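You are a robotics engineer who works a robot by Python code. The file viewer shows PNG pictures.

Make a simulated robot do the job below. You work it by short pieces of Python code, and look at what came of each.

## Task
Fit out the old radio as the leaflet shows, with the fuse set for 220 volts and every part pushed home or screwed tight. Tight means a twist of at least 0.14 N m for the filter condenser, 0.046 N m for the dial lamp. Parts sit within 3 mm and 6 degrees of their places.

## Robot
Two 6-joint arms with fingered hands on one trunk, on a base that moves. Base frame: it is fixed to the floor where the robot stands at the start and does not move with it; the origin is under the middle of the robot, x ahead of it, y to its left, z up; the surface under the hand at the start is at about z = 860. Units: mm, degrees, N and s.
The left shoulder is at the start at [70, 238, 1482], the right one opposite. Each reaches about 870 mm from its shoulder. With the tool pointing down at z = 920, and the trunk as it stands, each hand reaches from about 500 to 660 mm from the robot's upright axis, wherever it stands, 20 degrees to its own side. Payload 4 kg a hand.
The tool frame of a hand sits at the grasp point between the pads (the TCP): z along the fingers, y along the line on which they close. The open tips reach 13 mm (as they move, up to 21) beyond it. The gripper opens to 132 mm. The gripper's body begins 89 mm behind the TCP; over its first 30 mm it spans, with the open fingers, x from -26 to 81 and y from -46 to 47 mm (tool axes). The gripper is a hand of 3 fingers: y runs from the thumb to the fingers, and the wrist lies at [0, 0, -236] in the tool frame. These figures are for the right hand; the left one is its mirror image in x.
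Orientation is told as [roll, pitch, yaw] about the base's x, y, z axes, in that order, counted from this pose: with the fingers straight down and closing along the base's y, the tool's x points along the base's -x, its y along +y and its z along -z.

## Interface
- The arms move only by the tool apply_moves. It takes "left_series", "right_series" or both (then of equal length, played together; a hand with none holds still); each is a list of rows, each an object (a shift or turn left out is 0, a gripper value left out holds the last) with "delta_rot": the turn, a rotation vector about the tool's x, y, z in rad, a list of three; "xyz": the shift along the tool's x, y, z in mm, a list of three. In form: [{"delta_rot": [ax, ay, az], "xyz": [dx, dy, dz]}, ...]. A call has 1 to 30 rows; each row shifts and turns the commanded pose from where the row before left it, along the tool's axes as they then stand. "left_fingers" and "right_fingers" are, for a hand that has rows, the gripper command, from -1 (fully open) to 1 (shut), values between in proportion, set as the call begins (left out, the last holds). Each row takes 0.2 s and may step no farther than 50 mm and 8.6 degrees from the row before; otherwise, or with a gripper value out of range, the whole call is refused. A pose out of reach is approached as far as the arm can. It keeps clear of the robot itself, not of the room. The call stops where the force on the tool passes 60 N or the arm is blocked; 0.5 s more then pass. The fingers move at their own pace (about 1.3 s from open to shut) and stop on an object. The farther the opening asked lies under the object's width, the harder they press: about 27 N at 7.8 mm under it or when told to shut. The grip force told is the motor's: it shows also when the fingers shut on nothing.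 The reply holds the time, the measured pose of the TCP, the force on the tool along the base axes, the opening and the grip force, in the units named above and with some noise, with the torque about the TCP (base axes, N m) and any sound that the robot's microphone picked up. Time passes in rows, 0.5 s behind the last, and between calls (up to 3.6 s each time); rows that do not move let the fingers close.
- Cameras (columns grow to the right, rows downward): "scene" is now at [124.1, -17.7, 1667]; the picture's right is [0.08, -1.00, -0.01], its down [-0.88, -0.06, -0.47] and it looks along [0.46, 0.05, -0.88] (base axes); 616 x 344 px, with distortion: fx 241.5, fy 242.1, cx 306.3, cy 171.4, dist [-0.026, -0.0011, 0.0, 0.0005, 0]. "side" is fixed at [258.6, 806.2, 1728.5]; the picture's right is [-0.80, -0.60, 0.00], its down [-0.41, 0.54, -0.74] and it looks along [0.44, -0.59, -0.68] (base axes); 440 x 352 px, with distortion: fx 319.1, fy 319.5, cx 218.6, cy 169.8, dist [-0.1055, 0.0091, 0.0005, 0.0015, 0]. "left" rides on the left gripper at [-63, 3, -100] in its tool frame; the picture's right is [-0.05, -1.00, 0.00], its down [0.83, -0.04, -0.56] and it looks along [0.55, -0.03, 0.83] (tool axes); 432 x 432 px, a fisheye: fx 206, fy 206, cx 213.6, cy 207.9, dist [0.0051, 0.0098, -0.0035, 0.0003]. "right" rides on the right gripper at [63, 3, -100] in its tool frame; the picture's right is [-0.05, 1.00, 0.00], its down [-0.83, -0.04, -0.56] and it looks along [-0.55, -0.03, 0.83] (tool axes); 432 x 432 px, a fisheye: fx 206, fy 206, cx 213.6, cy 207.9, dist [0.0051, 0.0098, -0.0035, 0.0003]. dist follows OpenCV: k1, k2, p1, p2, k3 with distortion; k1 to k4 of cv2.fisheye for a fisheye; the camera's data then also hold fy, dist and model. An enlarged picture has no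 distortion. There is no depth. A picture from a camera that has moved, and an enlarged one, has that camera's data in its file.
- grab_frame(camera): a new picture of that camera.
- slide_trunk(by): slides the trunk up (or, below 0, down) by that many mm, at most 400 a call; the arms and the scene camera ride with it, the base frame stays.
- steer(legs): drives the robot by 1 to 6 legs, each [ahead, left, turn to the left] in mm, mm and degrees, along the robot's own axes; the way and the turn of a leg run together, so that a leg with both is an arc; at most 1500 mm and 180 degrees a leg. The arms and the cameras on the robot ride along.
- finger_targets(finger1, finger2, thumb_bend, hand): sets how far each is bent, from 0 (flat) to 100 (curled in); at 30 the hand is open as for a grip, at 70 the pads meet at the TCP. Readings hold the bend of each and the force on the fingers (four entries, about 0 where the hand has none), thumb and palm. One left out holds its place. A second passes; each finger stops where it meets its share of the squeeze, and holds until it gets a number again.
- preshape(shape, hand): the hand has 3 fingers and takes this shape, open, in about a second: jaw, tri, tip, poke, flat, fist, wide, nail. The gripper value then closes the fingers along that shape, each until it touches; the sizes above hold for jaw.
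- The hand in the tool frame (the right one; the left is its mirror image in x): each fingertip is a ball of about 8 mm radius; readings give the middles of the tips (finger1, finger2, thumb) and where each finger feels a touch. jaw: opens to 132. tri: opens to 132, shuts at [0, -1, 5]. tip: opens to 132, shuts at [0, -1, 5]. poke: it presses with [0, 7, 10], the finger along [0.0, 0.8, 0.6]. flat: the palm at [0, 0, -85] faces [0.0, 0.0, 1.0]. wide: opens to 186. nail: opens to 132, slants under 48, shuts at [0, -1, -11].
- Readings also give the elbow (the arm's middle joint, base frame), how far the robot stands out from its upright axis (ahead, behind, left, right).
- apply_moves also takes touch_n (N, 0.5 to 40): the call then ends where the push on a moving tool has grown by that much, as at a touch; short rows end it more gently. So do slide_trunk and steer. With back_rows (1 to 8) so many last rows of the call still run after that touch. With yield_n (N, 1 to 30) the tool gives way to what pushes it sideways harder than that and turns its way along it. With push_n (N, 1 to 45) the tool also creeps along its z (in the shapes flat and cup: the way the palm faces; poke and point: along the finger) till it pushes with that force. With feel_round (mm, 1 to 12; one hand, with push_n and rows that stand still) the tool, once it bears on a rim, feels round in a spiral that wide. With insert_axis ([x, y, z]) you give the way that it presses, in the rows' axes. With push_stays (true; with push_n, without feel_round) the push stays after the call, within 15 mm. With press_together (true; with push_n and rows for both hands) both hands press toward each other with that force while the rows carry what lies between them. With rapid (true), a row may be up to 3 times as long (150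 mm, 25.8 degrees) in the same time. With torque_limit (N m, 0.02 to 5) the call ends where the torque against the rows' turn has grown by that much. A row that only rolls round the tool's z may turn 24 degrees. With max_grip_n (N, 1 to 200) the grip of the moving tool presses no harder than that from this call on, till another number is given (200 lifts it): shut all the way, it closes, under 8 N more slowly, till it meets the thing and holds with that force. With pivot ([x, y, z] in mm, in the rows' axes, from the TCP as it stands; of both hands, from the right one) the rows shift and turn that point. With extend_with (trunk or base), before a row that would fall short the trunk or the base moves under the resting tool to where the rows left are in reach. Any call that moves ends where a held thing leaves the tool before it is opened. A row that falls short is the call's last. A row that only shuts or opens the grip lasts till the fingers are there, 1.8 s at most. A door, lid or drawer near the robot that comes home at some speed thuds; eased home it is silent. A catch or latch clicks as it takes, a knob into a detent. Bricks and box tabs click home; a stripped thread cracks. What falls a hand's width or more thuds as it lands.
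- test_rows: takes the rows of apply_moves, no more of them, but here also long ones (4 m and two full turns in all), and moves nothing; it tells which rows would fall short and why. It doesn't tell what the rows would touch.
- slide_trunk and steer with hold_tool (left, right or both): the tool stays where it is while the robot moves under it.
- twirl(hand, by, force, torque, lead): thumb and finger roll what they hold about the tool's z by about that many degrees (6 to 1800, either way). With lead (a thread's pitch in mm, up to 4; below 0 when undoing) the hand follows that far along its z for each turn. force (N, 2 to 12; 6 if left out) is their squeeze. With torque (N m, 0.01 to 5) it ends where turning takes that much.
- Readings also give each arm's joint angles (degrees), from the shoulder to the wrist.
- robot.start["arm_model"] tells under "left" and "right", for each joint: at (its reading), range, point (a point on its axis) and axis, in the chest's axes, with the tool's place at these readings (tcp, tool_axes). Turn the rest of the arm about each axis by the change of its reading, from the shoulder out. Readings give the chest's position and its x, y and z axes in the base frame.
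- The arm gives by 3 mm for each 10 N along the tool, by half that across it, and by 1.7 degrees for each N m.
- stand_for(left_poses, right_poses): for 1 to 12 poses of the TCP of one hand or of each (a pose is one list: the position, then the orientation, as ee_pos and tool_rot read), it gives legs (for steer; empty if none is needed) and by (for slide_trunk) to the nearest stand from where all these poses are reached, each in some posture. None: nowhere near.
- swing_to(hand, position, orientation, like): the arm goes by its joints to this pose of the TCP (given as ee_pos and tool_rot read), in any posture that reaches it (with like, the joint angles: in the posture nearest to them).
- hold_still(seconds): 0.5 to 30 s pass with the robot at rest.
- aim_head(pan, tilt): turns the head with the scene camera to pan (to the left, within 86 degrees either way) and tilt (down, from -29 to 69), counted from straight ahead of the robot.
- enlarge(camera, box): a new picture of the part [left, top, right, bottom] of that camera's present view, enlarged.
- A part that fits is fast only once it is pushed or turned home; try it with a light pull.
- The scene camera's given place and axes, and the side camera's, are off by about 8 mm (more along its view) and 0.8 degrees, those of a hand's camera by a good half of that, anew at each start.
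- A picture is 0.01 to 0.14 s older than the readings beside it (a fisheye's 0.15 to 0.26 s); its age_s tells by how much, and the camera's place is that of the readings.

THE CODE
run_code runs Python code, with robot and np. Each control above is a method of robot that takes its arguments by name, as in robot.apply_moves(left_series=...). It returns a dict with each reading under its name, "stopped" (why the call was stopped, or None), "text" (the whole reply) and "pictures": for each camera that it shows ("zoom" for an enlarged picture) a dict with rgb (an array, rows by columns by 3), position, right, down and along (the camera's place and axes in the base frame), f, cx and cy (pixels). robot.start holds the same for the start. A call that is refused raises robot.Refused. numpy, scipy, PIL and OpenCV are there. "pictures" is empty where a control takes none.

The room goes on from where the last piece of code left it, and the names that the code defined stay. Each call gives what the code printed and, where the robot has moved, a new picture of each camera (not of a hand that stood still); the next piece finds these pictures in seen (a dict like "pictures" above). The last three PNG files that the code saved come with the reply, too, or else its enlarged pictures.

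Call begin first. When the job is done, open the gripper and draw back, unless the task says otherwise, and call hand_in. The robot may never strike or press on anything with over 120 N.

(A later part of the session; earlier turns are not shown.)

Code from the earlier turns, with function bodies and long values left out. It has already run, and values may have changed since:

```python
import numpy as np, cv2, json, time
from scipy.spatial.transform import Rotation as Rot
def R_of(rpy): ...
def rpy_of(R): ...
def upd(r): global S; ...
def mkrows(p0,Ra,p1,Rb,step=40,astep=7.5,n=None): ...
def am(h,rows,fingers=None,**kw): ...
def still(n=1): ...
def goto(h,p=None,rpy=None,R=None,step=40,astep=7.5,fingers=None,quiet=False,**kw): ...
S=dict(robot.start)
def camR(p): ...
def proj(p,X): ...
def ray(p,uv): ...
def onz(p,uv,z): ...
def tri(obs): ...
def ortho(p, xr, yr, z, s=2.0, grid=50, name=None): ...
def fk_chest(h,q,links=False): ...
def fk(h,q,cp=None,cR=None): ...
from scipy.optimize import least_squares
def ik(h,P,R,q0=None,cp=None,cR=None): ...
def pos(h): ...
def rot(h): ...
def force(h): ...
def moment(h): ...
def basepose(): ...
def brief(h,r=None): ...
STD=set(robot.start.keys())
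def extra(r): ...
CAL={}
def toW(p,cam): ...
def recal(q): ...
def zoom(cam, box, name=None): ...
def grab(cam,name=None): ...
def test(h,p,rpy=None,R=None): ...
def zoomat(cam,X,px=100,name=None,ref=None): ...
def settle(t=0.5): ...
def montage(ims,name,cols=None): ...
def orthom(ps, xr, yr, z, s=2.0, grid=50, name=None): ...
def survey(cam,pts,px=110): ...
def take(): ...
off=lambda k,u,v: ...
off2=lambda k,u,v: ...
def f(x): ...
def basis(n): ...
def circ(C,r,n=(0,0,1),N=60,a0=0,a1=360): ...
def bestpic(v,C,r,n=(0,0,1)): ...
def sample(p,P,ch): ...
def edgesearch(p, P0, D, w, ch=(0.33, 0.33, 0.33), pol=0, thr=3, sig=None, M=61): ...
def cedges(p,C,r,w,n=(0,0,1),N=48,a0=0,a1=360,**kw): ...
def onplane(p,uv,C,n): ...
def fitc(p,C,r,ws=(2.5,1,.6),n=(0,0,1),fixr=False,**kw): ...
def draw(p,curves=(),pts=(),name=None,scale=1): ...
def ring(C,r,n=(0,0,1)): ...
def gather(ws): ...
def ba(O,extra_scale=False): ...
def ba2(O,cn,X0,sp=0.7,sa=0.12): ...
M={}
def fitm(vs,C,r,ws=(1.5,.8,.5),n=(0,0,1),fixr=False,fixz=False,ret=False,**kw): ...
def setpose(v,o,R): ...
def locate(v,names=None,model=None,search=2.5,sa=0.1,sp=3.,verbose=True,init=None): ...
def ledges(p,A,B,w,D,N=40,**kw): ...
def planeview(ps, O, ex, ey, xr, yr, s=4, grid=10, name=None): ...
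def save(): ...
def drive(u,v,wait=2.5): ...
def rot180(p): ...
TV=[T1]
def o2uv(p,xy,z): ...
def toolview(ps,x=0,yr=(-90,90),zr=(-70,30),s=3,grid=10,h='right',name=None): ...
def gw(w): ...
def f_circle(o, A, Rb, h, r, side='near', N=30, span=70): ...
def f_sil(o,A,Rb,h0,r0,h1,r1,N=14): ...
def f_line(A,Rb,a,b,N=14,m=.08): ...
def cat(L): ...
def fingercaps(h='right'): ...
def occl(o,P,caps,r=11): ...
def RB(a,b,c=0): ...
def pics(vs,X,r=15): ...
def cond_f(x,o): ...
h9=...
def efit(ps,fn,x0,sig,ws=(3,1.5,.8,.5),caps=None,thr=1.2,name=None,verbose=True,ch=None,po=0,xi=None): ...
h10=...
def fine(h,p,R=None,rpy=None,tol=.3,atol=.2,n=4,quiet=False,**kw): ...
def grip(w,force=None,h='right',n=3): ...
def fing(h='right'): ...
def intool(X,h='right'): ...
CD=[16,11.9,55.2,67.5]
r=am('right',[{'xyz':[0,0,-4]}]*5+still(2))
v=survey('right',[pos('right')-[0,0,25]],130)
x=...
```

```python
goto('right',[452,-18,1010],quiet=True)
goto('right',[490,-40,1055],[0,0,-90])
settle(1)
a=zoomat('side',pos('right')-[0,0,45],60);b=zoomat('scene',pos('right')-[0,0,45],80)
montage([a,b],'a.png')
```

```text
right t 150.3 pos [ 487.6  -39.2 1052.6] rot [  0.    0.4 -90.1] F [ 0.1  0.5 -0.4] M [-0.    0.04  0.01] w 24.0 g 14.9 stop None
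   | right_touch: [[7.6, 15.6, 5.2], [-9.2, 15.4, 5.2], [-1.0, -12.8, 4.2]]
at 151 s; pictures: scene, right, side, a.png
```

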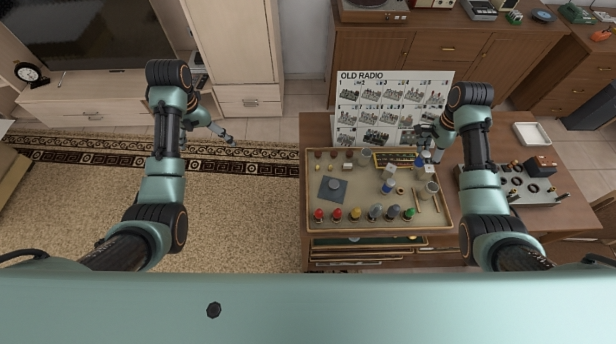

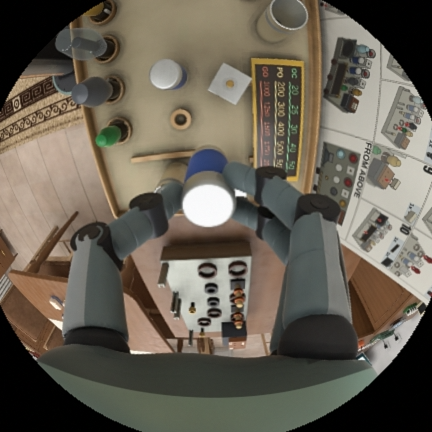

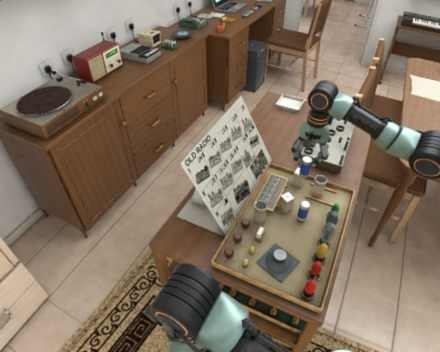

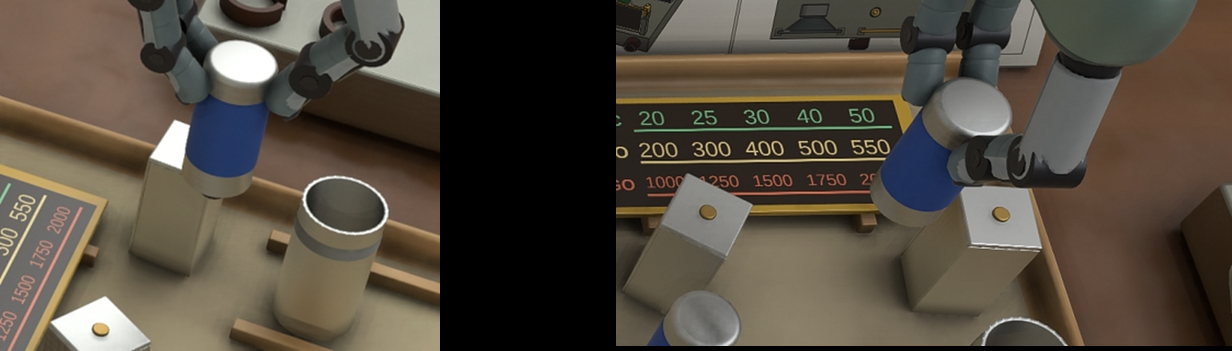

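```python
b=basepose()
RL=Rot.from_euler('x',-30,degrees=True).as_matrix()@R_of([0,0,90])
print(RL[:,2],RL[:,0])
pl=[b[0]+535,b[1]+190,1060]
t=test('left',pl,R=RL);print(t)
if 'every' in t: goto('left',pl,R=RL)
print(S['left_elbow'],S['left_joint angles'])
drive(-45,-63);brief('right');brief('left');fing()
```

```text
[ 0.   -0.5  -0.87] [-0.   -0.87  0.5 ]
left hand would fall short: row 1, 2, 3, 7 (row 1: joint 5 at its end (1 is at the shoulder); short by 13.0 mm and 10.0 degrees; another posture of the arm reaches the last pose; with extend_with the robot looks for a place from which the rows are in reach)
[105.1, 641.1, 1221.6] [29.2, 9.2, 0.0, 86.3, 9.0, -115.1, 89.4]
base [-40.59 -71.09   0.5 ]
right t 156.9 pos [ 499.6 -434.2 1054.8] rot [  0.2   0.4 -90. ] F [ 0.5 -0.1  1.2] M [-0.03  0.    0.04] w 24.0 g 14.7 stop None
left t 156.9 pos [ 505.   230.7 1097.5] rot [-0.1 -0.2  0.7] F [-0.4 -0.5 -0.3] M [-0.01  0.03  0.01] w 131.7 g 0.1 stop None
tip w 24.0 bend [63.0, 62.0, 63.0] tips [[11.9, 18.7, 5.4], [-12.6, 20.4, 5.4], [0.2, -19.5, 4.4]] ff [7.0, 8.0, 0.0, 0.0, 14.3, 0.1] g 14.7
at 157 s; pictures: scene, right, left, side
```

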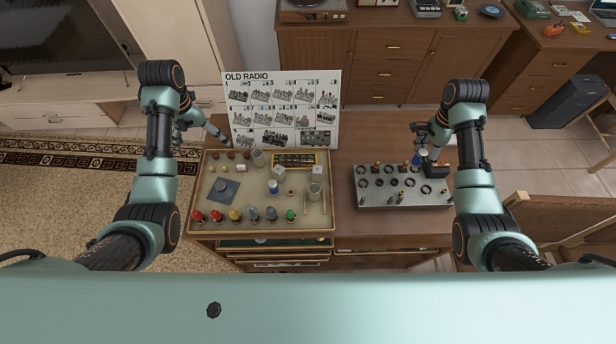

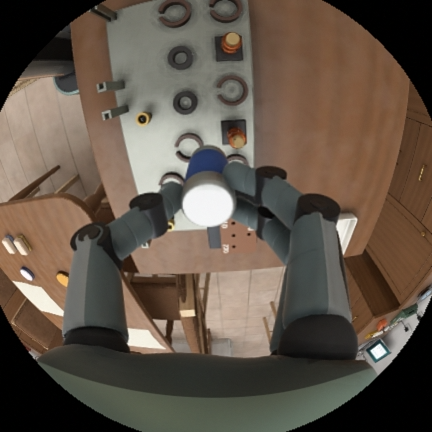

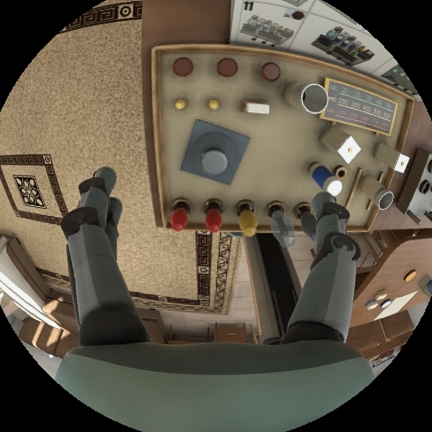

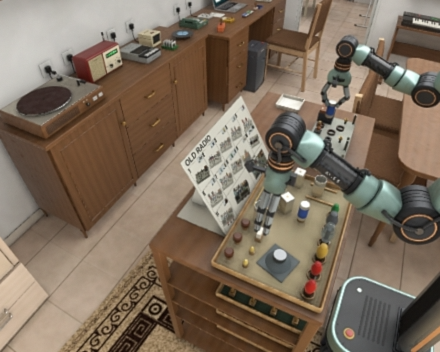

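```python
def testpath(h,L):
    rows=[];p=pos(h);R=rot(h)
    for q,Q in L:
        Q=R_of(Q) if np.ndim(Q)==1 else Q
        rows+=mkrows(p,R,q,Q,step=70,astep=20);p=np.array(q,float);R=Q
    return robot.test_rows(**{h+'_series':rows})['text'].split('\n')[0]
for roll,pl in [(-30,[500,150,1035]),(-25,[510,170,1040]),(-30,[520,200,1040]),(-35,[520,150,1030])]:
    RL=Rot.from_euler('x',roll,degrees=True).as_matrix()@R_of([0,0,90])
    print(roll,pl,testpath('left',[([510,230,1050],[0,0,0]),([510,220,1050],[0,0,90]),(pl,RL)]))
def look(names,px=90,extra_pts=(),**kw):
    v=survey('right',[M[n][0] for n in names]+list(extra_pts),px);d=locate(v,names,**kw);return v,d
v,d=look(['nutA','nutB','lampA','coilA','coilB','red2','blue','red1'],search=6)
```

```text
-30 [500, 150, 1035] left hand would fall short: row 6, 7, 8 (row 6: joint 6 at its end (1 is at the shoulder); short by 1.0 mm and 6.0 degrees; another posture of the arm reaches the last pose; with extend_with the robot looks for a place from which the rows are in reach)
-25 [510, 170, 1040] left hand would fall short: row 6, 7, 8 (row 6: joint 6 at its end (1 is at the shoulder); short by 1.0 mm and 6.0 degrees; another posture of the arm reaches the last pose; with extend_with the robot looks for a place from which the rows are in reach)
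-30 [520, 200, 1040] left hand would fall short: row 6, 7, 8 (row 6: joint 6 at its end (1 is at the shoulder); short by 1.0 mm and 6.0 degrees; another posture of the arm reaches the last pose; with extend_with the robot looks for a place from which the rows are in reach)
-35 [520, 150, 1030] left hand would fall short: row 6, 7, 8 (row 6: joint 6 at its end (1 is at the shoulder); short by 1.0 mm and 6.0 degrees; another posture of the arm reaches the last pose; with extend_with the robot looks for a place from which the rows are in reach)
locate d [-0.36 -0.11  0.47] rot [-0.06 -0.08  0.03] {'nutA': 0.75, 'nutB': 0.88, 'lampA': 1.0, 'coilA': 1.0, 'coilB': 0.71, 'red2': 0.9}
at 157 s; pictures: scene, side, 396_zoom.png, 397_zoom.png, 398_zoom.png
```

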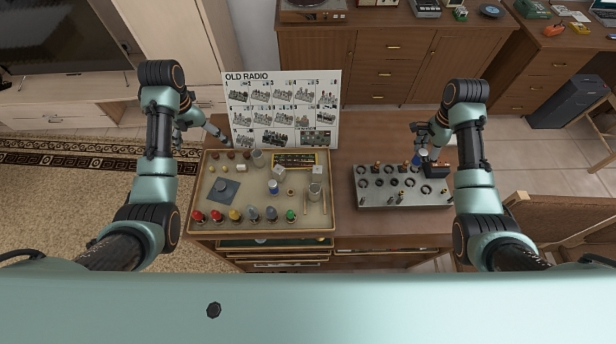

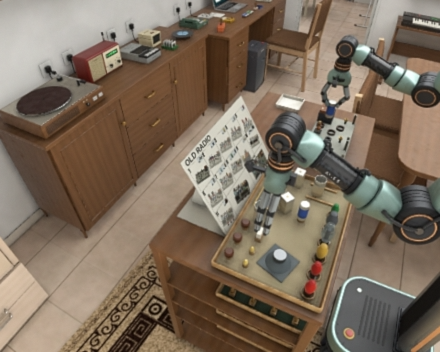

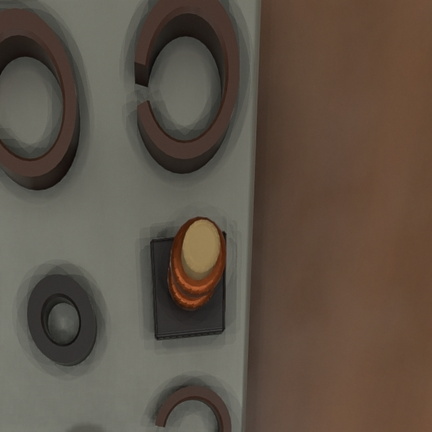

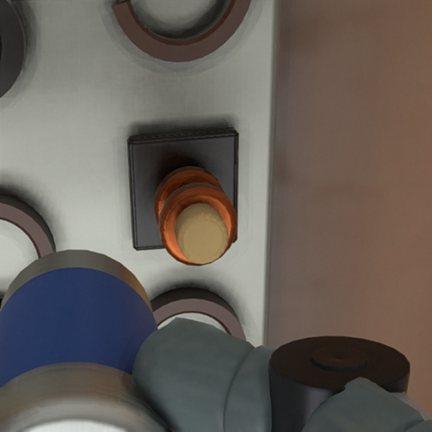

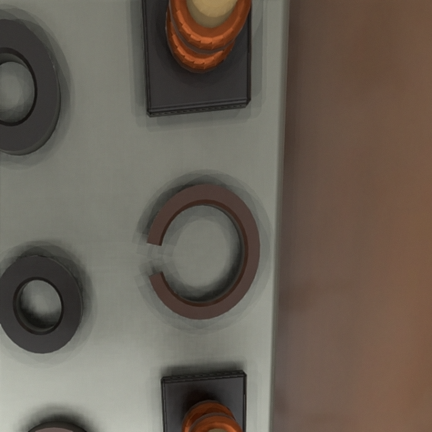

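```python
for roll,yaw,pl in [(-30,60,[500,150,1035]),(-30,50,[510,170,1040]),(-25,45,[520,170,1040])]:
    RL=Rot.from_euler('x',roll,degrees=True).as_matrix()@R_of([0,0,yaw])
    t=testpath('left',[([510,230,1050],[0,0,0]),(pl,RL)]);print(roll,yaw,pl,t)
    if 'every' in t:
        goto('left',[510,230,1050],[0,0,0]);goto('left',pl,R=RL);break
print(S['left_elbow'],S['left_joint angles'])
settle(1)
a=zoomat('left',pos('right')-[0,0,60],75,'a.png')
```

```text
-30 60 [500, 150, 1035] every row is in reach
left t 157.7 pos [ 512.2  230.5 1050. ] rot [0.  0.  0.1] F [ 0.3 -0.2  0.6] M [-0.02  0.   -0.02] w 131.7 g 0.2 stop None
   | right_touch: [[7.6, 14.1, 5.4], [-9.3, 16.2, 3.8], [-0.8, -13.4, 4.1]]
left t 160.0 pos [ 498.2  151.3 1033.7] rot [-15.8  25.4  56.4] F [ 0.3  0.8 -0.7] M [ 0.02 -0.   -0.04] w 131.7 g 0.1 stop None
   | right_touch: [[8.0, 15.3, 4.9], [-9.0, 16.1, 4.6], [-1.1, -13.7, 3.6]]
[140.0, 276.2, 1209.9] [24.5, 15.0, 0.0, 74.2, 44.7, -100.2, 150.8]
at 161 s; pictures: scene, left, side, a.png
```

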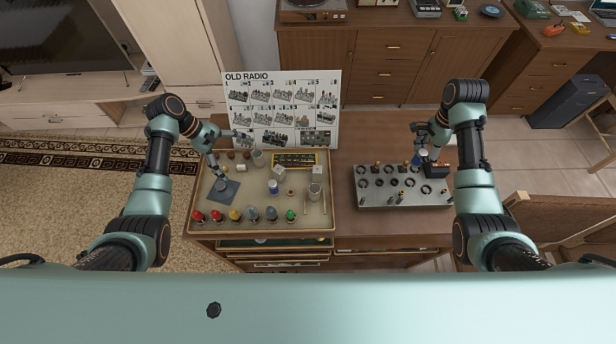

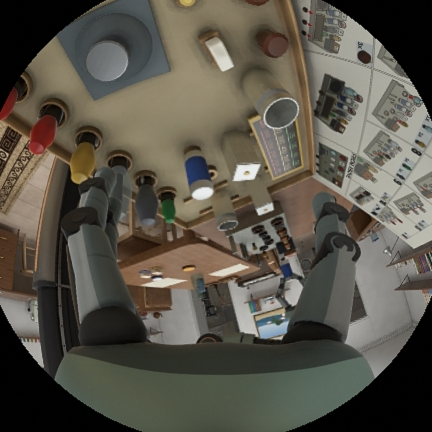

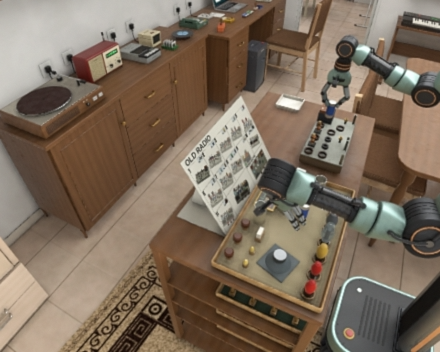

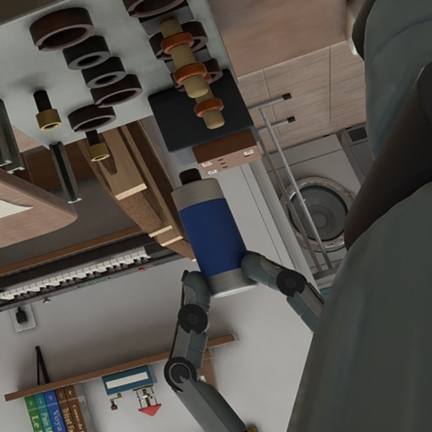

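```python
h11=r'''
def obs(X,half=60,name=None,s=None,cam='left',grid=10):
    X=np.array(X,float);b=grab(cam);D=np.linalg.norm(X-b['position'])
    px=max(2.3*half/D*b['f'],b['rgb'].shape[1]/8)
    z=zoomat(cam,X,px,ref=b);d=X-b['position'];d[2]=0;d/=np.linalg.norm(d);ex=np.cross(d,[0,0,1.])
    return planeview([z,b],[X[0],X[1],0],ex,[0,0,1],[-half,half],[X[2]-half,X[2]+half],s or 280/half,grid,name)
def align(nt,Rn):
    """tool rotation near Rn that makes tool vector nt point straight up"""
    a=Rn@nt;a/=np.linalg.norm(a);ax=np.cross(a,[0,0,1.]);s=np.linalg.norm(ax)
    return Rn if s<1e-9 else Rot.from_rotvec(ax/s*np.arctan2(s,a[2])).as_matrix()@Rn
def tilt_of(n):
    return [np.degrees(np.arcsin(-n[1])),np.degrees(np.arctan2(n[0],n[2]))]
def campose_tool(v,h='right'):
    # true tool pose in the model frame, from a located view
    d=v[0].get('d',np.zeros(3));rv=v[0].get('rv',np.zeros(3));Q=Rot.from_rotvec(rv).as_matrix()
    return v[0]['position']+Q@(pos(h)-(v[0]['position']-d)),Q@rot(h)
def held_fit(fn,shape,H,name=None,px=130,depth=25,sig=(2,2,2,3,3,0),ws=(2.5,1.5,.8,.5),ssig=None,pts=None,**kw):
    """H=(a,Rh): body origin and axes in the tool frame; refits it from the hand camera"""
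    a,Rh=H;P,R=pos('right'),rot('right')
    pts=pts if pts is not None else [[0,0,-depth]]
    v=survey('right',[P+R@(a+Rh@np.array(q,float)) for q in pts],px)
    def g(x,o): return fn(o,P+R@(a+x[:3]),R@Rh@RB(*x[3:6]),x[6:])
    x=efit(v[1:],g,[0]*6+list(shape),list(sig)+list(ssig if ssig is not None else [0]*len(shape)),ws=ws,name=name,caps=fingercaps(),**kw)
    H=(a+x[:3],Rh@RB(*x[3:6]));print('in hand',H[0].round(2),'axis',(H[1][:,2]*57.3).round(2))
    return H
'''
open('/workdir/h11.py','w').write(h11);exec(h11)
def F_cond(o,A,Rb,s):
    r,b1,b2,L=s
    return cat([f_sil(o,A,Rb,-b1-1,r,-b2+1,r),f_circle(o,A,Rb,-b1,r),f_circle(o,A,Rb,-b2,r),f_circle(o,A,Rb,-L,r-.1),f_circle(o,A,Rb,-1.2,r-1,'far')])
RUP=np.diag([1.,-1,-1])
H=(np.array([-1.26,2.49,-2.97]),RUP.copy())
H=held_fit(F_cond,CD,H,name='b.png')
def tool_for(H,Apos,yaw):
    R=align(H[1][:,2],R_of([0,0,yaw]));return np.array(Apos)-R@H[0],R
tgt=M['nutB'][0]
p,R=tool_for(H,tgt+[0,0,77.5+25],-90);print(p,test('right',p,R=R))
goto('right',[p[0],p[1],1050],R=R,quiet=True)
fine('right',p,R)
v,d=look(['nutA','nutB','lampA','coilA','coilB','red2'])
obs(tgt+[0,0,40],60,'a.png');
```

```text
efit [-0.58 -0.58 -0.2   0.39  0.43  0.   16.   11.9  55.2  67.5 ] sd [0.1  0.07 0.14 0.08 0.07] n 109 inl 0.94 
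in hand [-1.84  1.91 -3.17] axis [  0.43   0.39 -57.3 ]
[ 473.7  -387.31 1015.42] every row is in reach
right t 166.8 pos [ 473.3 -387.7 1014.1] rot [  0.4   0.4 -90. ] F [-0.8 -0.5  0.4] M [ 0.01 -0.    0.03] w 22.8 g 15.2 stop None
locate d [-0.5  -0.31  0.69] rot [ 0.03 -0.03  0.11] {'nutA': 0.94, 'nutB': 0.38, 'lampA': 1.0, 'coilA': 0.85, 'red2': 0.98}
at 167 s; pictures: scene, right, side, b.png, a.png
```

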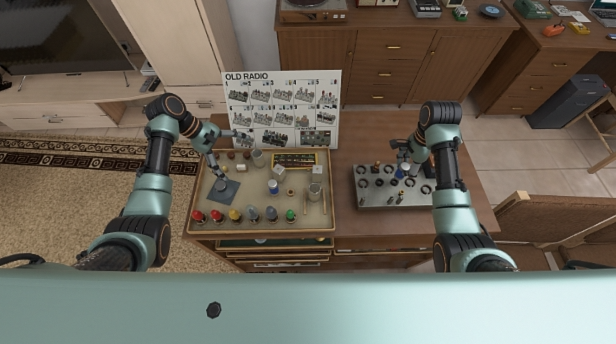

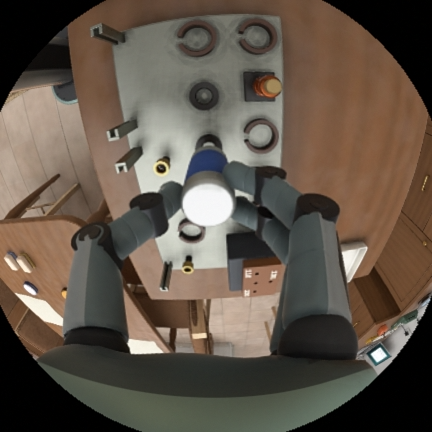

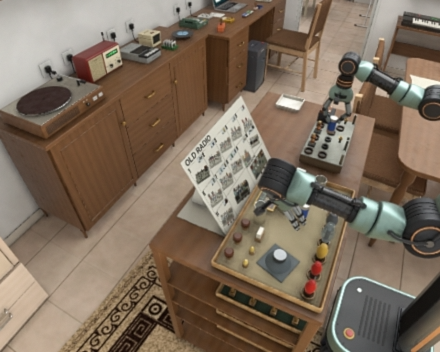

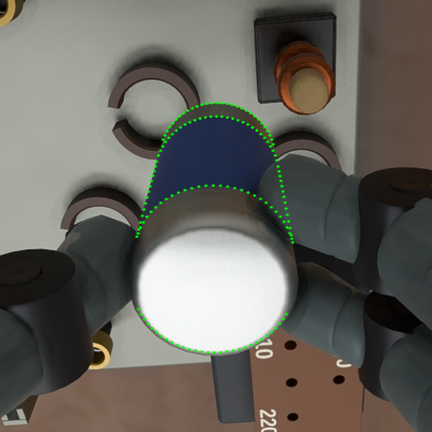

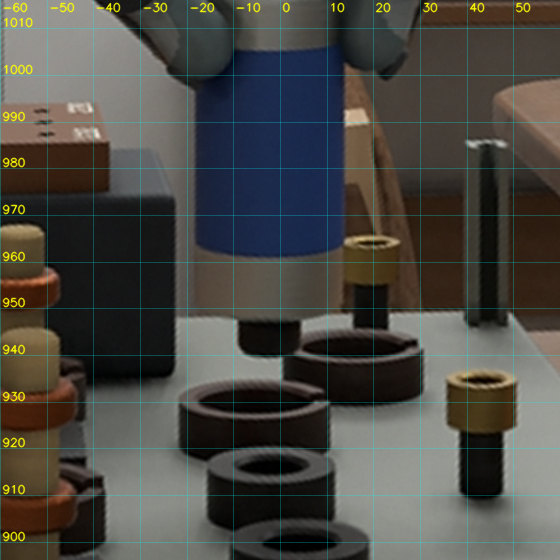

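```python
def step(dw,n=2,h='right',**kw):
    return am(h,[{'xyz':(rot(h).T@np.array(dw,float)).tolist()}]+still(n),**kw)
p0=pos('right')
for dw in [(0,0,0),(0,0,0),(0,0,.5),(0,0,.5),(0,0,.5),(0,0,.5),(0,0,0),(0,0,-.5),(0,0,-.5),(0,0,-.5),(0,0,-.5),(.5,0,0),(.5,0,0),(.5,0,0),(-.5,0,0),(-.5,0,0),(-.5,0,0),(0,.5,0),(0,.5,0),(0,.5,0),(0,-.5,0),(0,-.5,0),(0,-.5,0)]:
    step(dw);print(dw,(pos('right')-p0).round(1),S['t'],S['chest position'])
```

```text
(0, 0, 0) [-0.1  0.   0.1] 167.5 [-26.1, -94.5, 1482.6]
(0, 0, 0) [-0.1  0.1  0.1] 168.2 [-26.1, -94.4, 1482.6]
(0, 0, 0.5) [-0.1  0.1  0.1] 168.9 [-26.1, -94.4, 1482.6]
(0, 0, 0.5) [-0.1  0.1  0.1] 169.6 [-26.1, -94.4, 1482.6]
(0, 0, 0.5) [ 0.2 -0.6 -0.1] 170.4 [-26.2, -94.4, 1482.6]
(0, 0, 0.5) [ 0.1 -0.8  0.8] 171.0 [-26.1, -94.4, 1482.6]
(0, 0, 0) [ 0.1 -0.9  0.8] 171.7 [-26.1, -94.4, 1482.6]
(0, 0, -0.5) [ 0.1 -0.8  0.8] 172.4 [-26.1, -94.4, 1482.6]
(0, 0, -0.5) [ 0.1 -0.8  0.8] 173.1 [-26.1, -94.4, 1482.6]
(0, 0, -0.5) [ 0.2 -1.4  0.6] 173.8 [-26.1, -94.4, 1482.6]
(0, 0, -0.5) [ 0.1 -1.3  0.5] 174.5 [-26.1, -94.4, 1482.6]
(0.5, 0, 0) [ 0.1 -1.3  0.6] 175.2 [-26.1, -94.4, 1482.6]
(0.5, 0, 0) [-0.5 -1.3 -0.8] 175.9 [-26.1, -94.4, 1482.6]
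(0.5, 0, 0) [ 2.6 -1.9 -0.6] 176.6 [-26.0, -94.5, 1482.6]
(-0.5, 0, 0) [ 2.7 -1.6 -0.4] 177.3 [-26.1, -94.4, 1482.6]
(-0.5, 0, 0) [ 0.4 -1.4 -1.6] 178.0 [-26.2, -94.4, 1482.6]
(-0.5, 0, 0) [ 0.3 -1.3 -1.7] 178.7 [-26.2, -94.4, 1482.6]
(0, 0.5, 0) [ 0.3 -1.3 -1.7] 179.4 [-26.1, -94.4, 1482.6]
(0, 0.5, 0) [ 0.3 -1.3 -1.7] 180.1 [-26.1, -94.4, 1482.6]
(0, 0.5, 0) [-0.7  1.4 -0.7] 180.8 [-26.2, -94.4, 1482.6]
(0, -0.5, 0) [-0.4 -0.4 -0.5] 181.5 [-26.2, -94.5, 1482.6]
(0, -0.5, 0) [-0.3 -0.6 -0.4] 182.2 [-26.1, -94.4, 1482.6]
(0, -0.5, 0) [ 0.2 -1.3 -1.1] 182.9 [-26.1, -94.5, 1482.6]
at 183 s; pictures: scene, side
```

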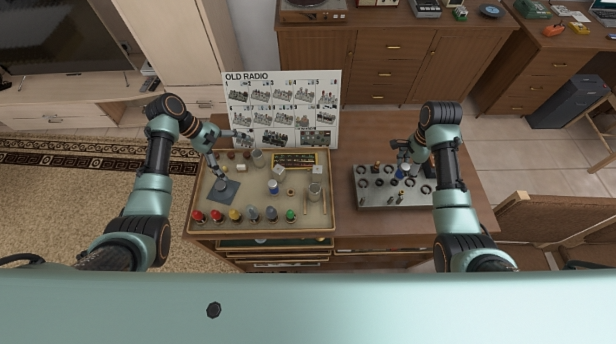

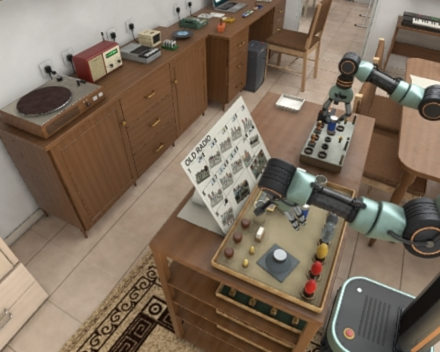

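```python
def truepos(names=('nutA','lampA','coilA','red2'),px=90):
    v,d=look(list(names),px,verbose=False);return campose_tool(v)[0],d
t0=time.time();q0,d=truepos();p0=pos('right');print(time.time()-t0)
cum=np.zeros(3)
for dw in [(0,0,0)]+[(0,0,-1)]*6+[(0,0,1)]*6+[(.5,0,0)]*4+[(-.5,0,0)]*4+[(0,.5,0)]*4+[(0,-.5,0)]*4:
    step(dw,3);cum+=dw;q,d=truepos();print(cum,(pos('right')-p0).round(1),(q-q0).round(1),d.round(1),S['right_joint angles'])
im=obs(tgt+[0,0,40],60,'a.png')
```

```text
3.7248222827911377
[0. 0. 0.] [ 0.1 -0.   0.1] [0.  0.  0.1] [-1.  -0.9  0.5] [18.5, 11.4, 0.0, 87.8, 10.9, -105.8, 0.0]
[ 0.  0. -1.] [-0.1 -0.4  0.4] [ 1.5 -0.2  0.2] [ 0.7 -0.8  0.3] [18.5, 11.4, 0.0, 87.7, 10.8, -105.7, 0.0]
[ 0.  0. -2.] [ 0.1  2.  -1.4] [ 1.4  1.5 -0.9] [ 0.4 -1.5  1. ] [18.5, 11.3, 0.0, 87.4, 10.7, -105.4, -0.1]
[ 0.  0. -3.] [ 0.5  0.3 -3.2] [ 1.9  1.1 -4.2] [ 0.5 -0.3 -0.5] [18.5, 11.4, 0.0, 87.2, 10.8, -105.2, -0.1]
[ 0.  0. -4.] [-1.1 -0.5 -3.2] [-0.8 -0.2 -3.3] [-0.6 -0.7  0.5] [18.3, 11.4, 0.0, 87.4, 10.8, -105.2, -0.1]
[ 0.  0. -5.] [-0.  -0.7 -4.7] [ 0.8 -0.5 -6.5] [-0.2 -0.7 -1.3] [18.3, 11.3, 0.0, 87.2, 10.8, -105.0, -0.1]
[ 0.  0. -6.] [ 0.1  0.4 -4.8] [ 0.7 -0.2 -6.4] [-0.2 -1.7 -1. ] [18.3, 11.2, 0.0, 87.1, 10.7, -104.9, -0.1]
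[ 0.  0. -5.] [ 0.8  0.5 -3.9] [ 1.5  0.7 -4.5] [-0.2 -0.7 -0.1] [18.4, 11.2, 0.0, 87.2, 10.7, -105.1, -0.1]
[ 0.  0. -4.] [-1.   0.8 -3.6] [-0.5  0.6 -3.3] [-0.5 -1.   0.7] [18.3, 11.2, 0.0, 87.6, 10.7, -105.3, 0.0]
[ 0.  0. -3.] [ 0.2  0.1 -1.5] [ 1.5  0.5 -2.2] [ 0.4 -0.6 -0.2] [18.4, 11.3, 0.0, 87.5, 10.7, -105.4, 0.0]
[ 0.  0. -2.] [-0.4  0.3 -0.7] [ 0.7  0.8 -1.7] [ 0.  -0.5 -0.5] [18.5, 11.3, 0.0, 87.6, 10.8, -105.6, 0.0]
[ 0.  0. -1.] [-0.3  0.2 -0.7] [ 0.9  0.9 -1.8] [ 0.2 -0.4 -0.6] [18.5, 11.3, 0.0, 87.6, 10.8, -105.6, 0.0]
[0. 0. 0.] [ 0.3 -0.1  0.2] [ 0.9  1.  -1.1] [-0.3  0.  -0.8] [18.6, 11.3, 0.0, 87.8, 10.8, -105.8, 0.0]
[0.5 0.  0. ] [ 0.3 -0.   0.1] [ 0.9  1.1 -1.1] [-0.4  0.1 -0.7] [18.6, 11.3, 0.0, 87.8, 10.8, -105.8, 0.0]
[1. 0. 0.] [ 1.1 -1.  -0.1] [ 2.4  0.  -0. ] [0.4 0.  0.6] [18.8, 11.4, 0.0, 87.5, 10.9, -105.8, 0.0]
[1.5 0.  0. ] [ 1.1 -1.1 -0.1] [ 2.3 -0.1  0. ] [ 0.4 -0.   0.6] [18.8, 11.4, 0.0, 87.5, 10.9, -105.8, 0.0]
[2. 0. 0.] [ 1.1 -1.  -0.2] [ 2.3  0.  -0. ] [0.4 0.  0.6] [18.8, 11.4, 0.0, 87.5, 10.9, -105.8, 0.0]
[1.5 0.  0. ] [ 1.1 -1.  -0.2] [ 2.3  0.  -0. ] [0.4 0.  0.6] [18.8, 11.4, 0.0, 87.5, 10.9, -105.8, 0.0]
[1. 0. 0.] [0.5 0.8 0.1] [0.7 0.9 1. ] [-0.7 -0.9  1.4] [18.6, 11.3, 0.0, 87.8, 10.8, -105.9, 0.0]
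[0.5 0.  0. ] [0.5 0.8 0.1] [0.8 0.8 0.9] [-0.6 -1.   1.3] [18.6, 11.3, 0.0, 87.8, 10.8, -105.9, 0.0]
[0. 0. 0.] [-0.4  0.3  1.3] [0.7 0.2 1. ] [ 0.2 -1.1  0.2] [18.5, 11.4, 0.0, 87.8, 10.8, -105.8, 0.0]
[0.  0.5 0. ] [-0.2  0.4  1.5] [0.8 0.4 1.3] [ 0.1 -1.1  0.3] [18.5, 11.3, 0.0, 87.8, 10.8, -105.8, 0.0]
[0. 1. 0.] [0.  1.4 1.5] [1.1 1.9 1.6] [ 0.2 -0.6  0.6] [18.6, 11.1, 0.0, 87.8, 10.6, -105.9, 0.0]
[0.  1.5 0. ] [0.  1.4 1.5] [1.2 1.8 1.6] [ 0.3 -0.7  0.6] [18.6, 11.1, 0.0, 87.8, 10.6, -105.9, 0.0]
[0. 2. 0.] [0.  1.4 1.5] [1.2 1.8 1.6] [ 0.3 -0.7  0.6] [18.6, 11.1, 0.0, 87.8, 10.6, -105.9, 0.0]
[0.  1.5 0. ] [0.7 1.3 0.1] [ 0.1  1.1 -0.7] [-1.7 -1.2 -0.3] [18.6, 11.2, 0.0, 87.7, 10.7, -105.7, 0.0]
[0. 1. 0.] [0.8 1.6 0.2] [ 0.4  1.5 -0.6] [-1.4 -1.1 -0.3] [18.6, 11.2, 0.0, 87.7, 10.7, -105.7, 0.0]
[0.  0.5 0. ] [-0.1  1.9 -0.5] [ 0.1  1.6 -1. ] [-0.8 -1.2 -0.1] [18.5, 11.3, 0.0, 87.8, 10.8, -105.8, 0.0]
[0. 0. 0.] [ 0.   2.1 -0.4] [ 0.3  2.  -0.9] [-0.7 -1.1 -0. ] [18.5, 11.3, 0.0, 87.8, 10.8, -105.8, 0.0]
at 209 s; pictures: scene, side, a.png
```

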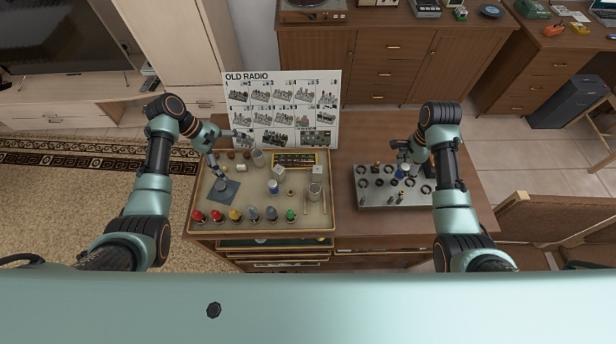

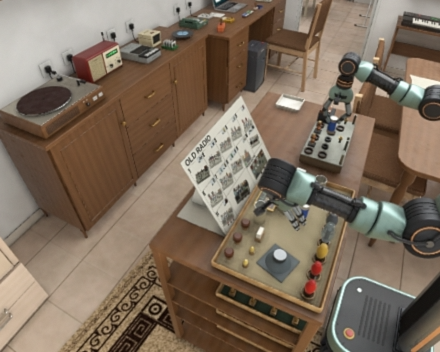

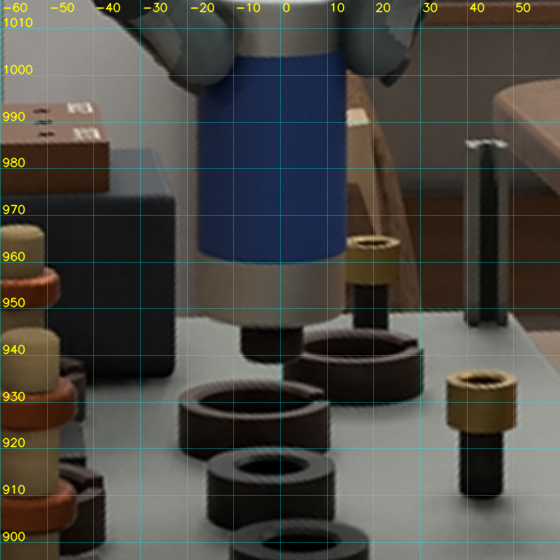

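```python
h12=r'''
def step(dw,n=2,h='right',**kw):
    return am(h,[{'xyz':(rot(h).T@np.array(dw,float)).tolist()}]+still(n),**kw)
def shift(dw,dR=None,stp=30,n=3,h='right',astep=7.5,**kw):
    R=rot(h);R1=R if dR is None else dR@R
    rows=mkrows(np.zeros(3),R,np.array(dw,float),R1,stp,astep)
    while len(rows)>26:
        r=am(h,rows[:26],**kw);rows=rows[26:]
        if r['stopped']: return r
    return am(h,rows+still(n),**kw)
def look(names,px=90,extra_pts=(),**kw):
    v=survey('right',[M[n][0] for n in names]+list(extra_pts),px);d=locate(v,names,**kw);return v,d
def partpose(H,names,**kw):
    v,d=look(list(names),**kw);P,R=campose_tool(v);return P+R@H[0],R@H[1],v
def servo(H,tip,goal,Rgoal,names,tol=.45,ztol=1.5,n=8,round_=False,atol=.35,**kw):
    """brings the body point tip to goal with the body's axes Rgoal (round_: axis only)"""
    for i in range(n):
        A,Rb,v=partpose(H,names,verbose=False,**kw);T=A+Rb@np.array(tip,float);e=np.array(goal)-T
        if round_:
            ax=np.cross(Rb[:,2],Rgoal[:,2]);rv=ax
        else: rv=Rot.from_matrix(Rgoal@Rb.T).as_rotvec()
        ax_=Rgoal[:,2] if 'axis' not in kw else kw['axis'];el=e-ax_*(e@ax_)
        print(' servo err',e.round(2),'ang',np.degrees(rv).round(2))
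        if np.linalg.norm(el)<tol and abs(e@ax_)<ztol and np.degrees(np.linalg.norm(rv))<atol: return True
        if i==n-1: return False
        if np.degrees(np.linalg.norm(rv))<atol*.7: rv=rv*0
        dR=Rot.from_rotvec(rv).as_matrix();lever=T-pos('right')
        g=1. if np.linalg.norm(e)>2.5 else .7
        r=shift(g*e-(dR@lever-lever),dR,stp=10,touch_n=6)
        if r['stopped']: brief('right');return False
def push(dist,dirw=(0,0,-1),stp=1.,touch=4,h='right',**kw):
    n=int(np.ceil(dist/stp));d=(rot(h).T@np.array(dirw,float))*dist/n
    r=am(h,[{'xyz':d.tolist()}]*n+still(min(2,30-n)),touch_n=touch,**kw);brief(h);extra(r);return r
def extra(r):
    out=[l for l in r['text'].split('\n') if l.split(':')[0] not in STD and 'allow a turn' not in l and not l.startswith('left_mean') and not l.startswith('right_touch')]
    if out: print('   |',' / '.join(out))
'''
open('/workdir/h12.py','w').write(h12);exec(h12)
H=held_fit(F_cond,CD,H)
NM=['nutA','lampA','coilA','red2']
servo(H,[0,0,-77],tgt+[0,0,8],np.eye(3),NM,round_=True,tol=1.5)
servo(H,[0,0,-77],tgt+[0,0,2],np.eye(3),NM,round_=True,ztol=1.2)
i1=obs(tgt+[0,0,10],30)
push(10,touch=4)
A,Rb,v=partpose(H,NM);print('tip',A+Rb@[0,0,-77]-tgt)
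i2=obs(tgt+[0,0,10],30);montage([i1,i2],'a.png')
```

```text
efit [-0.61  0.83 -1.19  0.23  0.33  0.   16.   11.9  55.2  67.5 ] sd [0.11 0.08 0.15 0.08 0.08] n 103 inl 0.95 
in hand [-2.45  2.73 -4.36] axis [  0.76   0.62 -57.29]
 servo err [  0.43   1.64 -15.86] ang [ 0.26 -0.31  0.  ]
 servo err [ 0.23  0.49 -0.11] ang [-0.42  0.2   0.  ]
 servo err [-0.48  1.21 -1.49] ang [-0.08  0.16  0.  ]
 servo err [-0.48  1.21 -7.5 ] ang [-0.08  0.15  0.  ]
 servo err [-0.57 -2.38  2.5 ] ang [-0.07  0.2   0.  ]
 servo err [-0.46  2.52 -1.73] ang [-0.05  0.21  0.  ]
 servo err [ 1.45 -1.46  1.19] ang [-0.08  0.19  0.  ]
 servo err [ 0.31  0.39 -2.04] ang [-0.03  0.18  0.  ]
 servo err [-0.29 -2.78  0.79] ang [-0.12  0.17  0.  ]
 servo err [-0.28  1.02 -1.46] ang [ 0.04  0.29 -0.  ]
 servo err [1.12 2.65 0.11] ang [ 0.57 -0.28  0.  ]
right t 220.4 pos [ 472.5 -388.   986.9] rot [  0.3   0.2 -90.3] F [-0.3  2.5 -1. ] M [ 0.03 -0.03 -0.03] w 22.8 g 15.0 stop stopped in row 7 (right hand): the force on the tool changed by as much as was asked; the commanded pose now lies on the row's line, as far along as the tool got
   | stopped in row 7 (right hand): the force on the tool changed by as much as was asked; the commanded pose now lies on the row's line, as far along as the tool got
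locate d [-0.1  -0.12  0.51] rot [0.04 0.03 0.06] {'nutA': 0.81, 'lampA': 0.88, 'coilA': 0.98, 'red2': 0.96}
tip [-0.92 -2.03 -1.35]
at 220 s; pictures: scene, right, side, a.png
```

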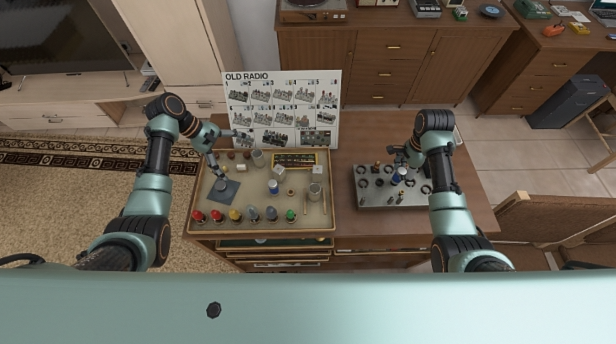

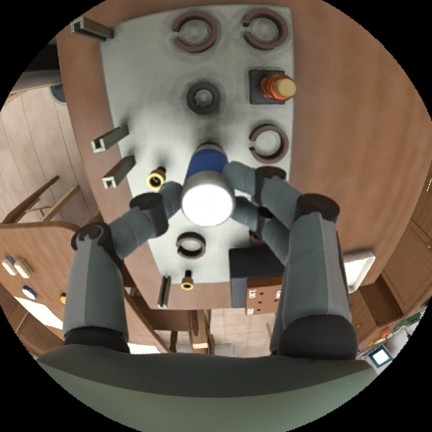

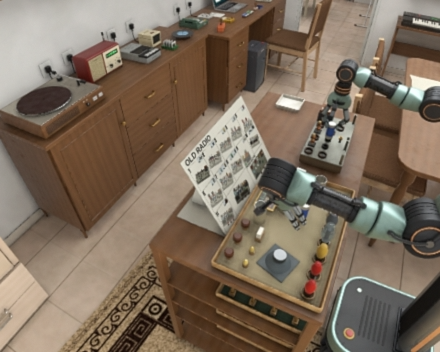

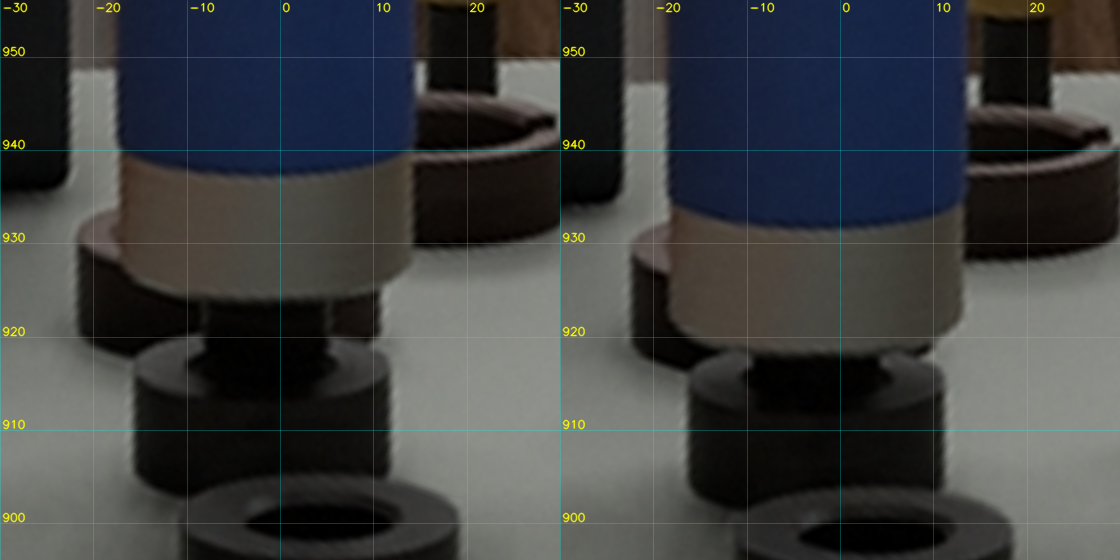

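```python
L=[];Q=[]
for i in range(6):
    settle(.5);p=grab('right');L.append(intool(p['position0']));Q.append(p['R0']@rot('right'))
print(np.array(L));C0=np.mean(L,0);RC0=Rot.from_matrix(np.array(Q)).mean().as_matrix();print(RC0*100)
h13=r'''
def picpose(p):
    """tool pose that goes with a right-camera picture, in the frame that the picture is in"""
    c=CAL['right'];Rc=Rot.from_rotvec(c[3:6]).as_matrix().T@RC0;oc=C0+RC0.T@c[:3]
    R=camR(p).T@Rc;return p['position']-R@oc,R
def campose_tool(v,h='right'): return picpose(v[0])
def held_fit(fn,shape,H,name=None,px=130,depth=25,sig=(2,2,2,3,3,0),ws=(2.5,1.5,.8,.5),ssig=None,pts=None,**kw):
    a,Rh=H;P,R=picpose(grab('right'))
    pts=pts if pts is not None else [[0,0,-depth]]
    v=survey('right',[P+R@(a+Rh@np.array(q,float)) for q in pts],px);P,R=picpose(v[0])
    def g(x,o): return fn(o,P+R@(a+x[:3]),R@Rh@RB(*x[3:6]),x[6:])
    x=efit(v[1:],g,[0]*6+list(shape),list(sig)+list(ssig if ssig is not None else [0]*len(shape)),ws=ws,name=name,caps=fingercaps(),**kw)
    H=(a+x[:3],Rh@RB(*x[3:6]));print('in hand',H[0].round(2),'axis',(H[1][:,2]*57.3).round(2))
    return H
'''
open('/workdir/h13.py','w').write(h13);exec(h13)
brief('right');fing()
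H=held_fit(F_cond,CD,H,name='a.png')
A,Rb,v=partpose(H,NM);print('top',A-tgt,'tip',A+Rb@[0,0,-77]-tgt)
```

```text
[[ 63.22   4.41 -99.36]
 [ 63.22   4.41 -99.36]
 [ 63.22   4.41 -99.26]
 [ 63.22   4.41 -99.26]
 [ 63.22   4.41 -99.36]
 [ 63.22   4.41 -99.36]]
[[ -5.31  99.86   0.15]
 [-83.12  -4.34 -55.43]
 [-55.35  -3.06  83.23]]
right t 223.4 pos [ 472.5 -388.1  986.9] rot [  0.3   0.2 -90.3] F [-0.2  1.8 -0.5] M [ 0.04 -0.04  0.  ] w 22.8 g 15.2 stop None
tip w 22.8 bend [64.0, 62.0, 63.0] tips [[11.9, 18.7, 5.4], [-11.7, 21.0, 5.8], [1.2, -19.8, 4.6]] ff [7.6, 7.4, 0.0, 0.0, 14.2, 0.0] g 15.2
efit [ 1.01  0.59  1.46 -0.18 -0.79  0.   16.   11.9  55.2  67.5 ] sd [0.11 0.08 0.16 0.08 0.08] n 109 inl 0.93 
in hand [-1.45  3.32 -2.9 ] axis [ -0.03   0.44 -57.3 ]
locate d [-0.25 -0.1   0.65] rot [0.05 0.   0.06] {'nutA': 0.77, 'lampA': 0.9, 'coilA': 0.96, 'red2': 0.98}
top [ 0.04 -0.42 74.36] tip [-0.15 -0.05 -2.64]
at 223 s; pictures: scene, side, a.png
```

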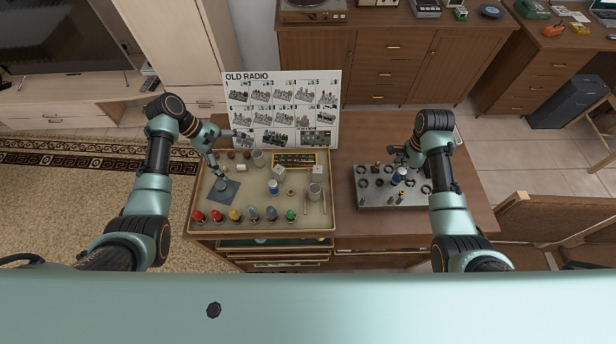

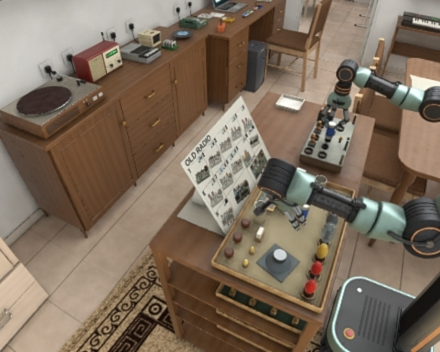

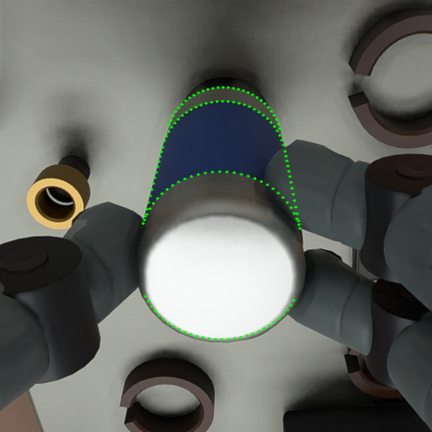

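```python
def turn(deg,piv,rowdeg=7.5,lead=0,nstill=3,h='right',axis=None,**kw):
    n=int(np.ceil(abs(deg)/rowdeg));a=np.radians(deg)/n
    ax=np.array([0,0,1.]) if axis is None else np.array(axis,float)
    rows=[{'delta_rot':(ax*a).tolist(),'xyz':(ax*lead*deg/360/n).tolist()}]*n
    r=am(h,rows+still(min(nstill,30-n)),pivot=[float(q) for q in piv],**kw);brief(h);extra(r);return r
def down_tool(): return rot('right').T@np.array([0,0,-1.])
r=turn(90,H[0],axis=down_tool(),push_n=3,torque_limit=0.1)
fing()
H=held_fit(F_cond,CD,H)
NM2=['nutA','lampA','coilA','coilB','red2','black','amber']
A,Rb,v=partpose(H,NM2);print('top',A-tgt,'tip',A+Rb@[0,0,-77]-tgt)
obs(tgt+[0,0,10],30,'a.png');
```

```text
right t 226.7 pos [ 478.7 -386.7  985.8] rot [  0.    0.3 179.8] F [ 0.2 -1.9  2.7] M [-0.05 -0.02 -0.01] w 22.8 g 14.9 stop None
   | right_mean force: [0.33, -1.98, 2.07]
tip w 22.8 bend [64.0, 62.0, 63.0] tips [[11.9, 18.7, 5.4], [-11.7, 21.0, 5.8], [1.2, -19.8, 4.6]] ff [7.8, 9.0, 0.1, 0.1, 13.2, 0.0] g 14.9
efit [-0.26 -0.45 -0.27 -0.82 -0.01  0.   16.   11.9  55.2  67.5 ] sd [0.12 0.08 0.17 0.09 0.08] n 103 inl 0.89 
in hand [-1.71  2.87 -3.16] axis [ -0.04  -0.38 -57.3 ]
locate d [ 0.05  0.28 -0.62] rot [-0.07 -0.07 -0.06] {'nutA': 0.92, 'coilA': 0.98, 'coilB': 0.69, 'red2': 0.94, 'black': 0.69, 'amber': 0.94}
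top [-0.41  0.67 73.74] tip [-0.02 -0.07 -3.26]
at 227 s; pictures: scene, right, side, a.png
```

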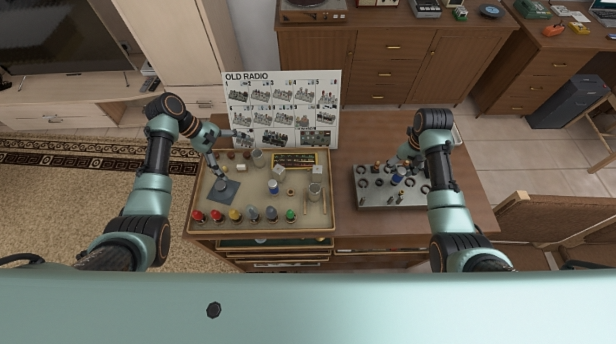

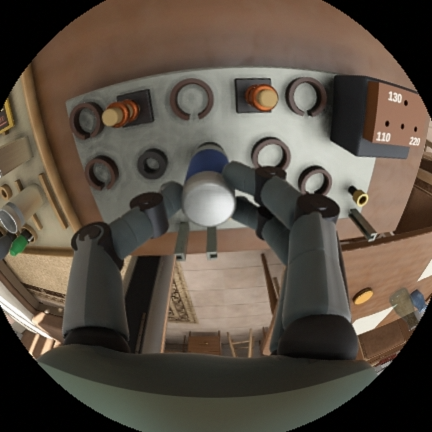

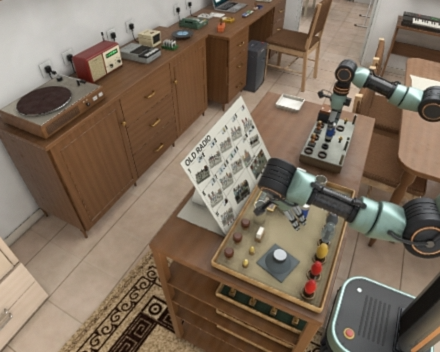

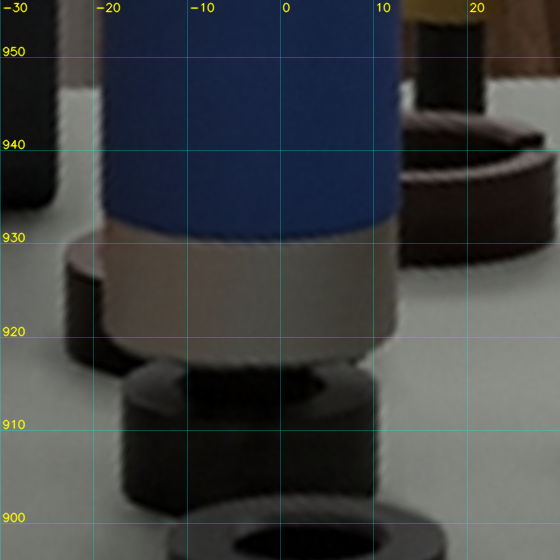

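```python
r=turn(75,H[0],axis=down_tool(),push_n=3,torque_limit=0.1)
print(S['right_joint angles'])
H=held_fit(F_cond,CD,H)
A,Rb,v=partpose(H,['coilB','black','amber','green','lampB','f110','f0']);print('top',A-tgt,'tip',A+Rb@[0,0,-77]-tgt)
```

```text
right t 229.4 pos [ 478.5 -390.3  984.6] rot [  0.3   0.1 104.9] F [-2.6 -2.3  3.2] M [-0.04  0.08  0.04] w 22.6 g 15.1 stop None
   | right_mean force: [-2.33, -2.44, 2.72]
[19.5, 10.3, 0.0, 81.4, 8.8, -101.1, 163.8]
efit [ 0.71  1.03 -1.66  0.91  0.14  0.   16.   11.9  55.2  67.5 ] sd [0.11 0.08 0.16 0.09 0.07] n 105 inl 0.87 
in hand [-1.    3.89 -4.82] axis [  0.1    0.53 -57.3 ]
locate d [-0.1  -0.17 -0.32] rot [ 0.    0.08 -0.  ] {'coilB': 0.92, 'black': 0.94, 'amber': 0.94, 'green': 0.9}
top [ 0.02 -0.24 75.03] tip [ 0.14 -0.27 -1.97]
at 229 s; pictures: scene, right, side, 752_zoom.png, 753_zoom.png, 754_zoom.png
```

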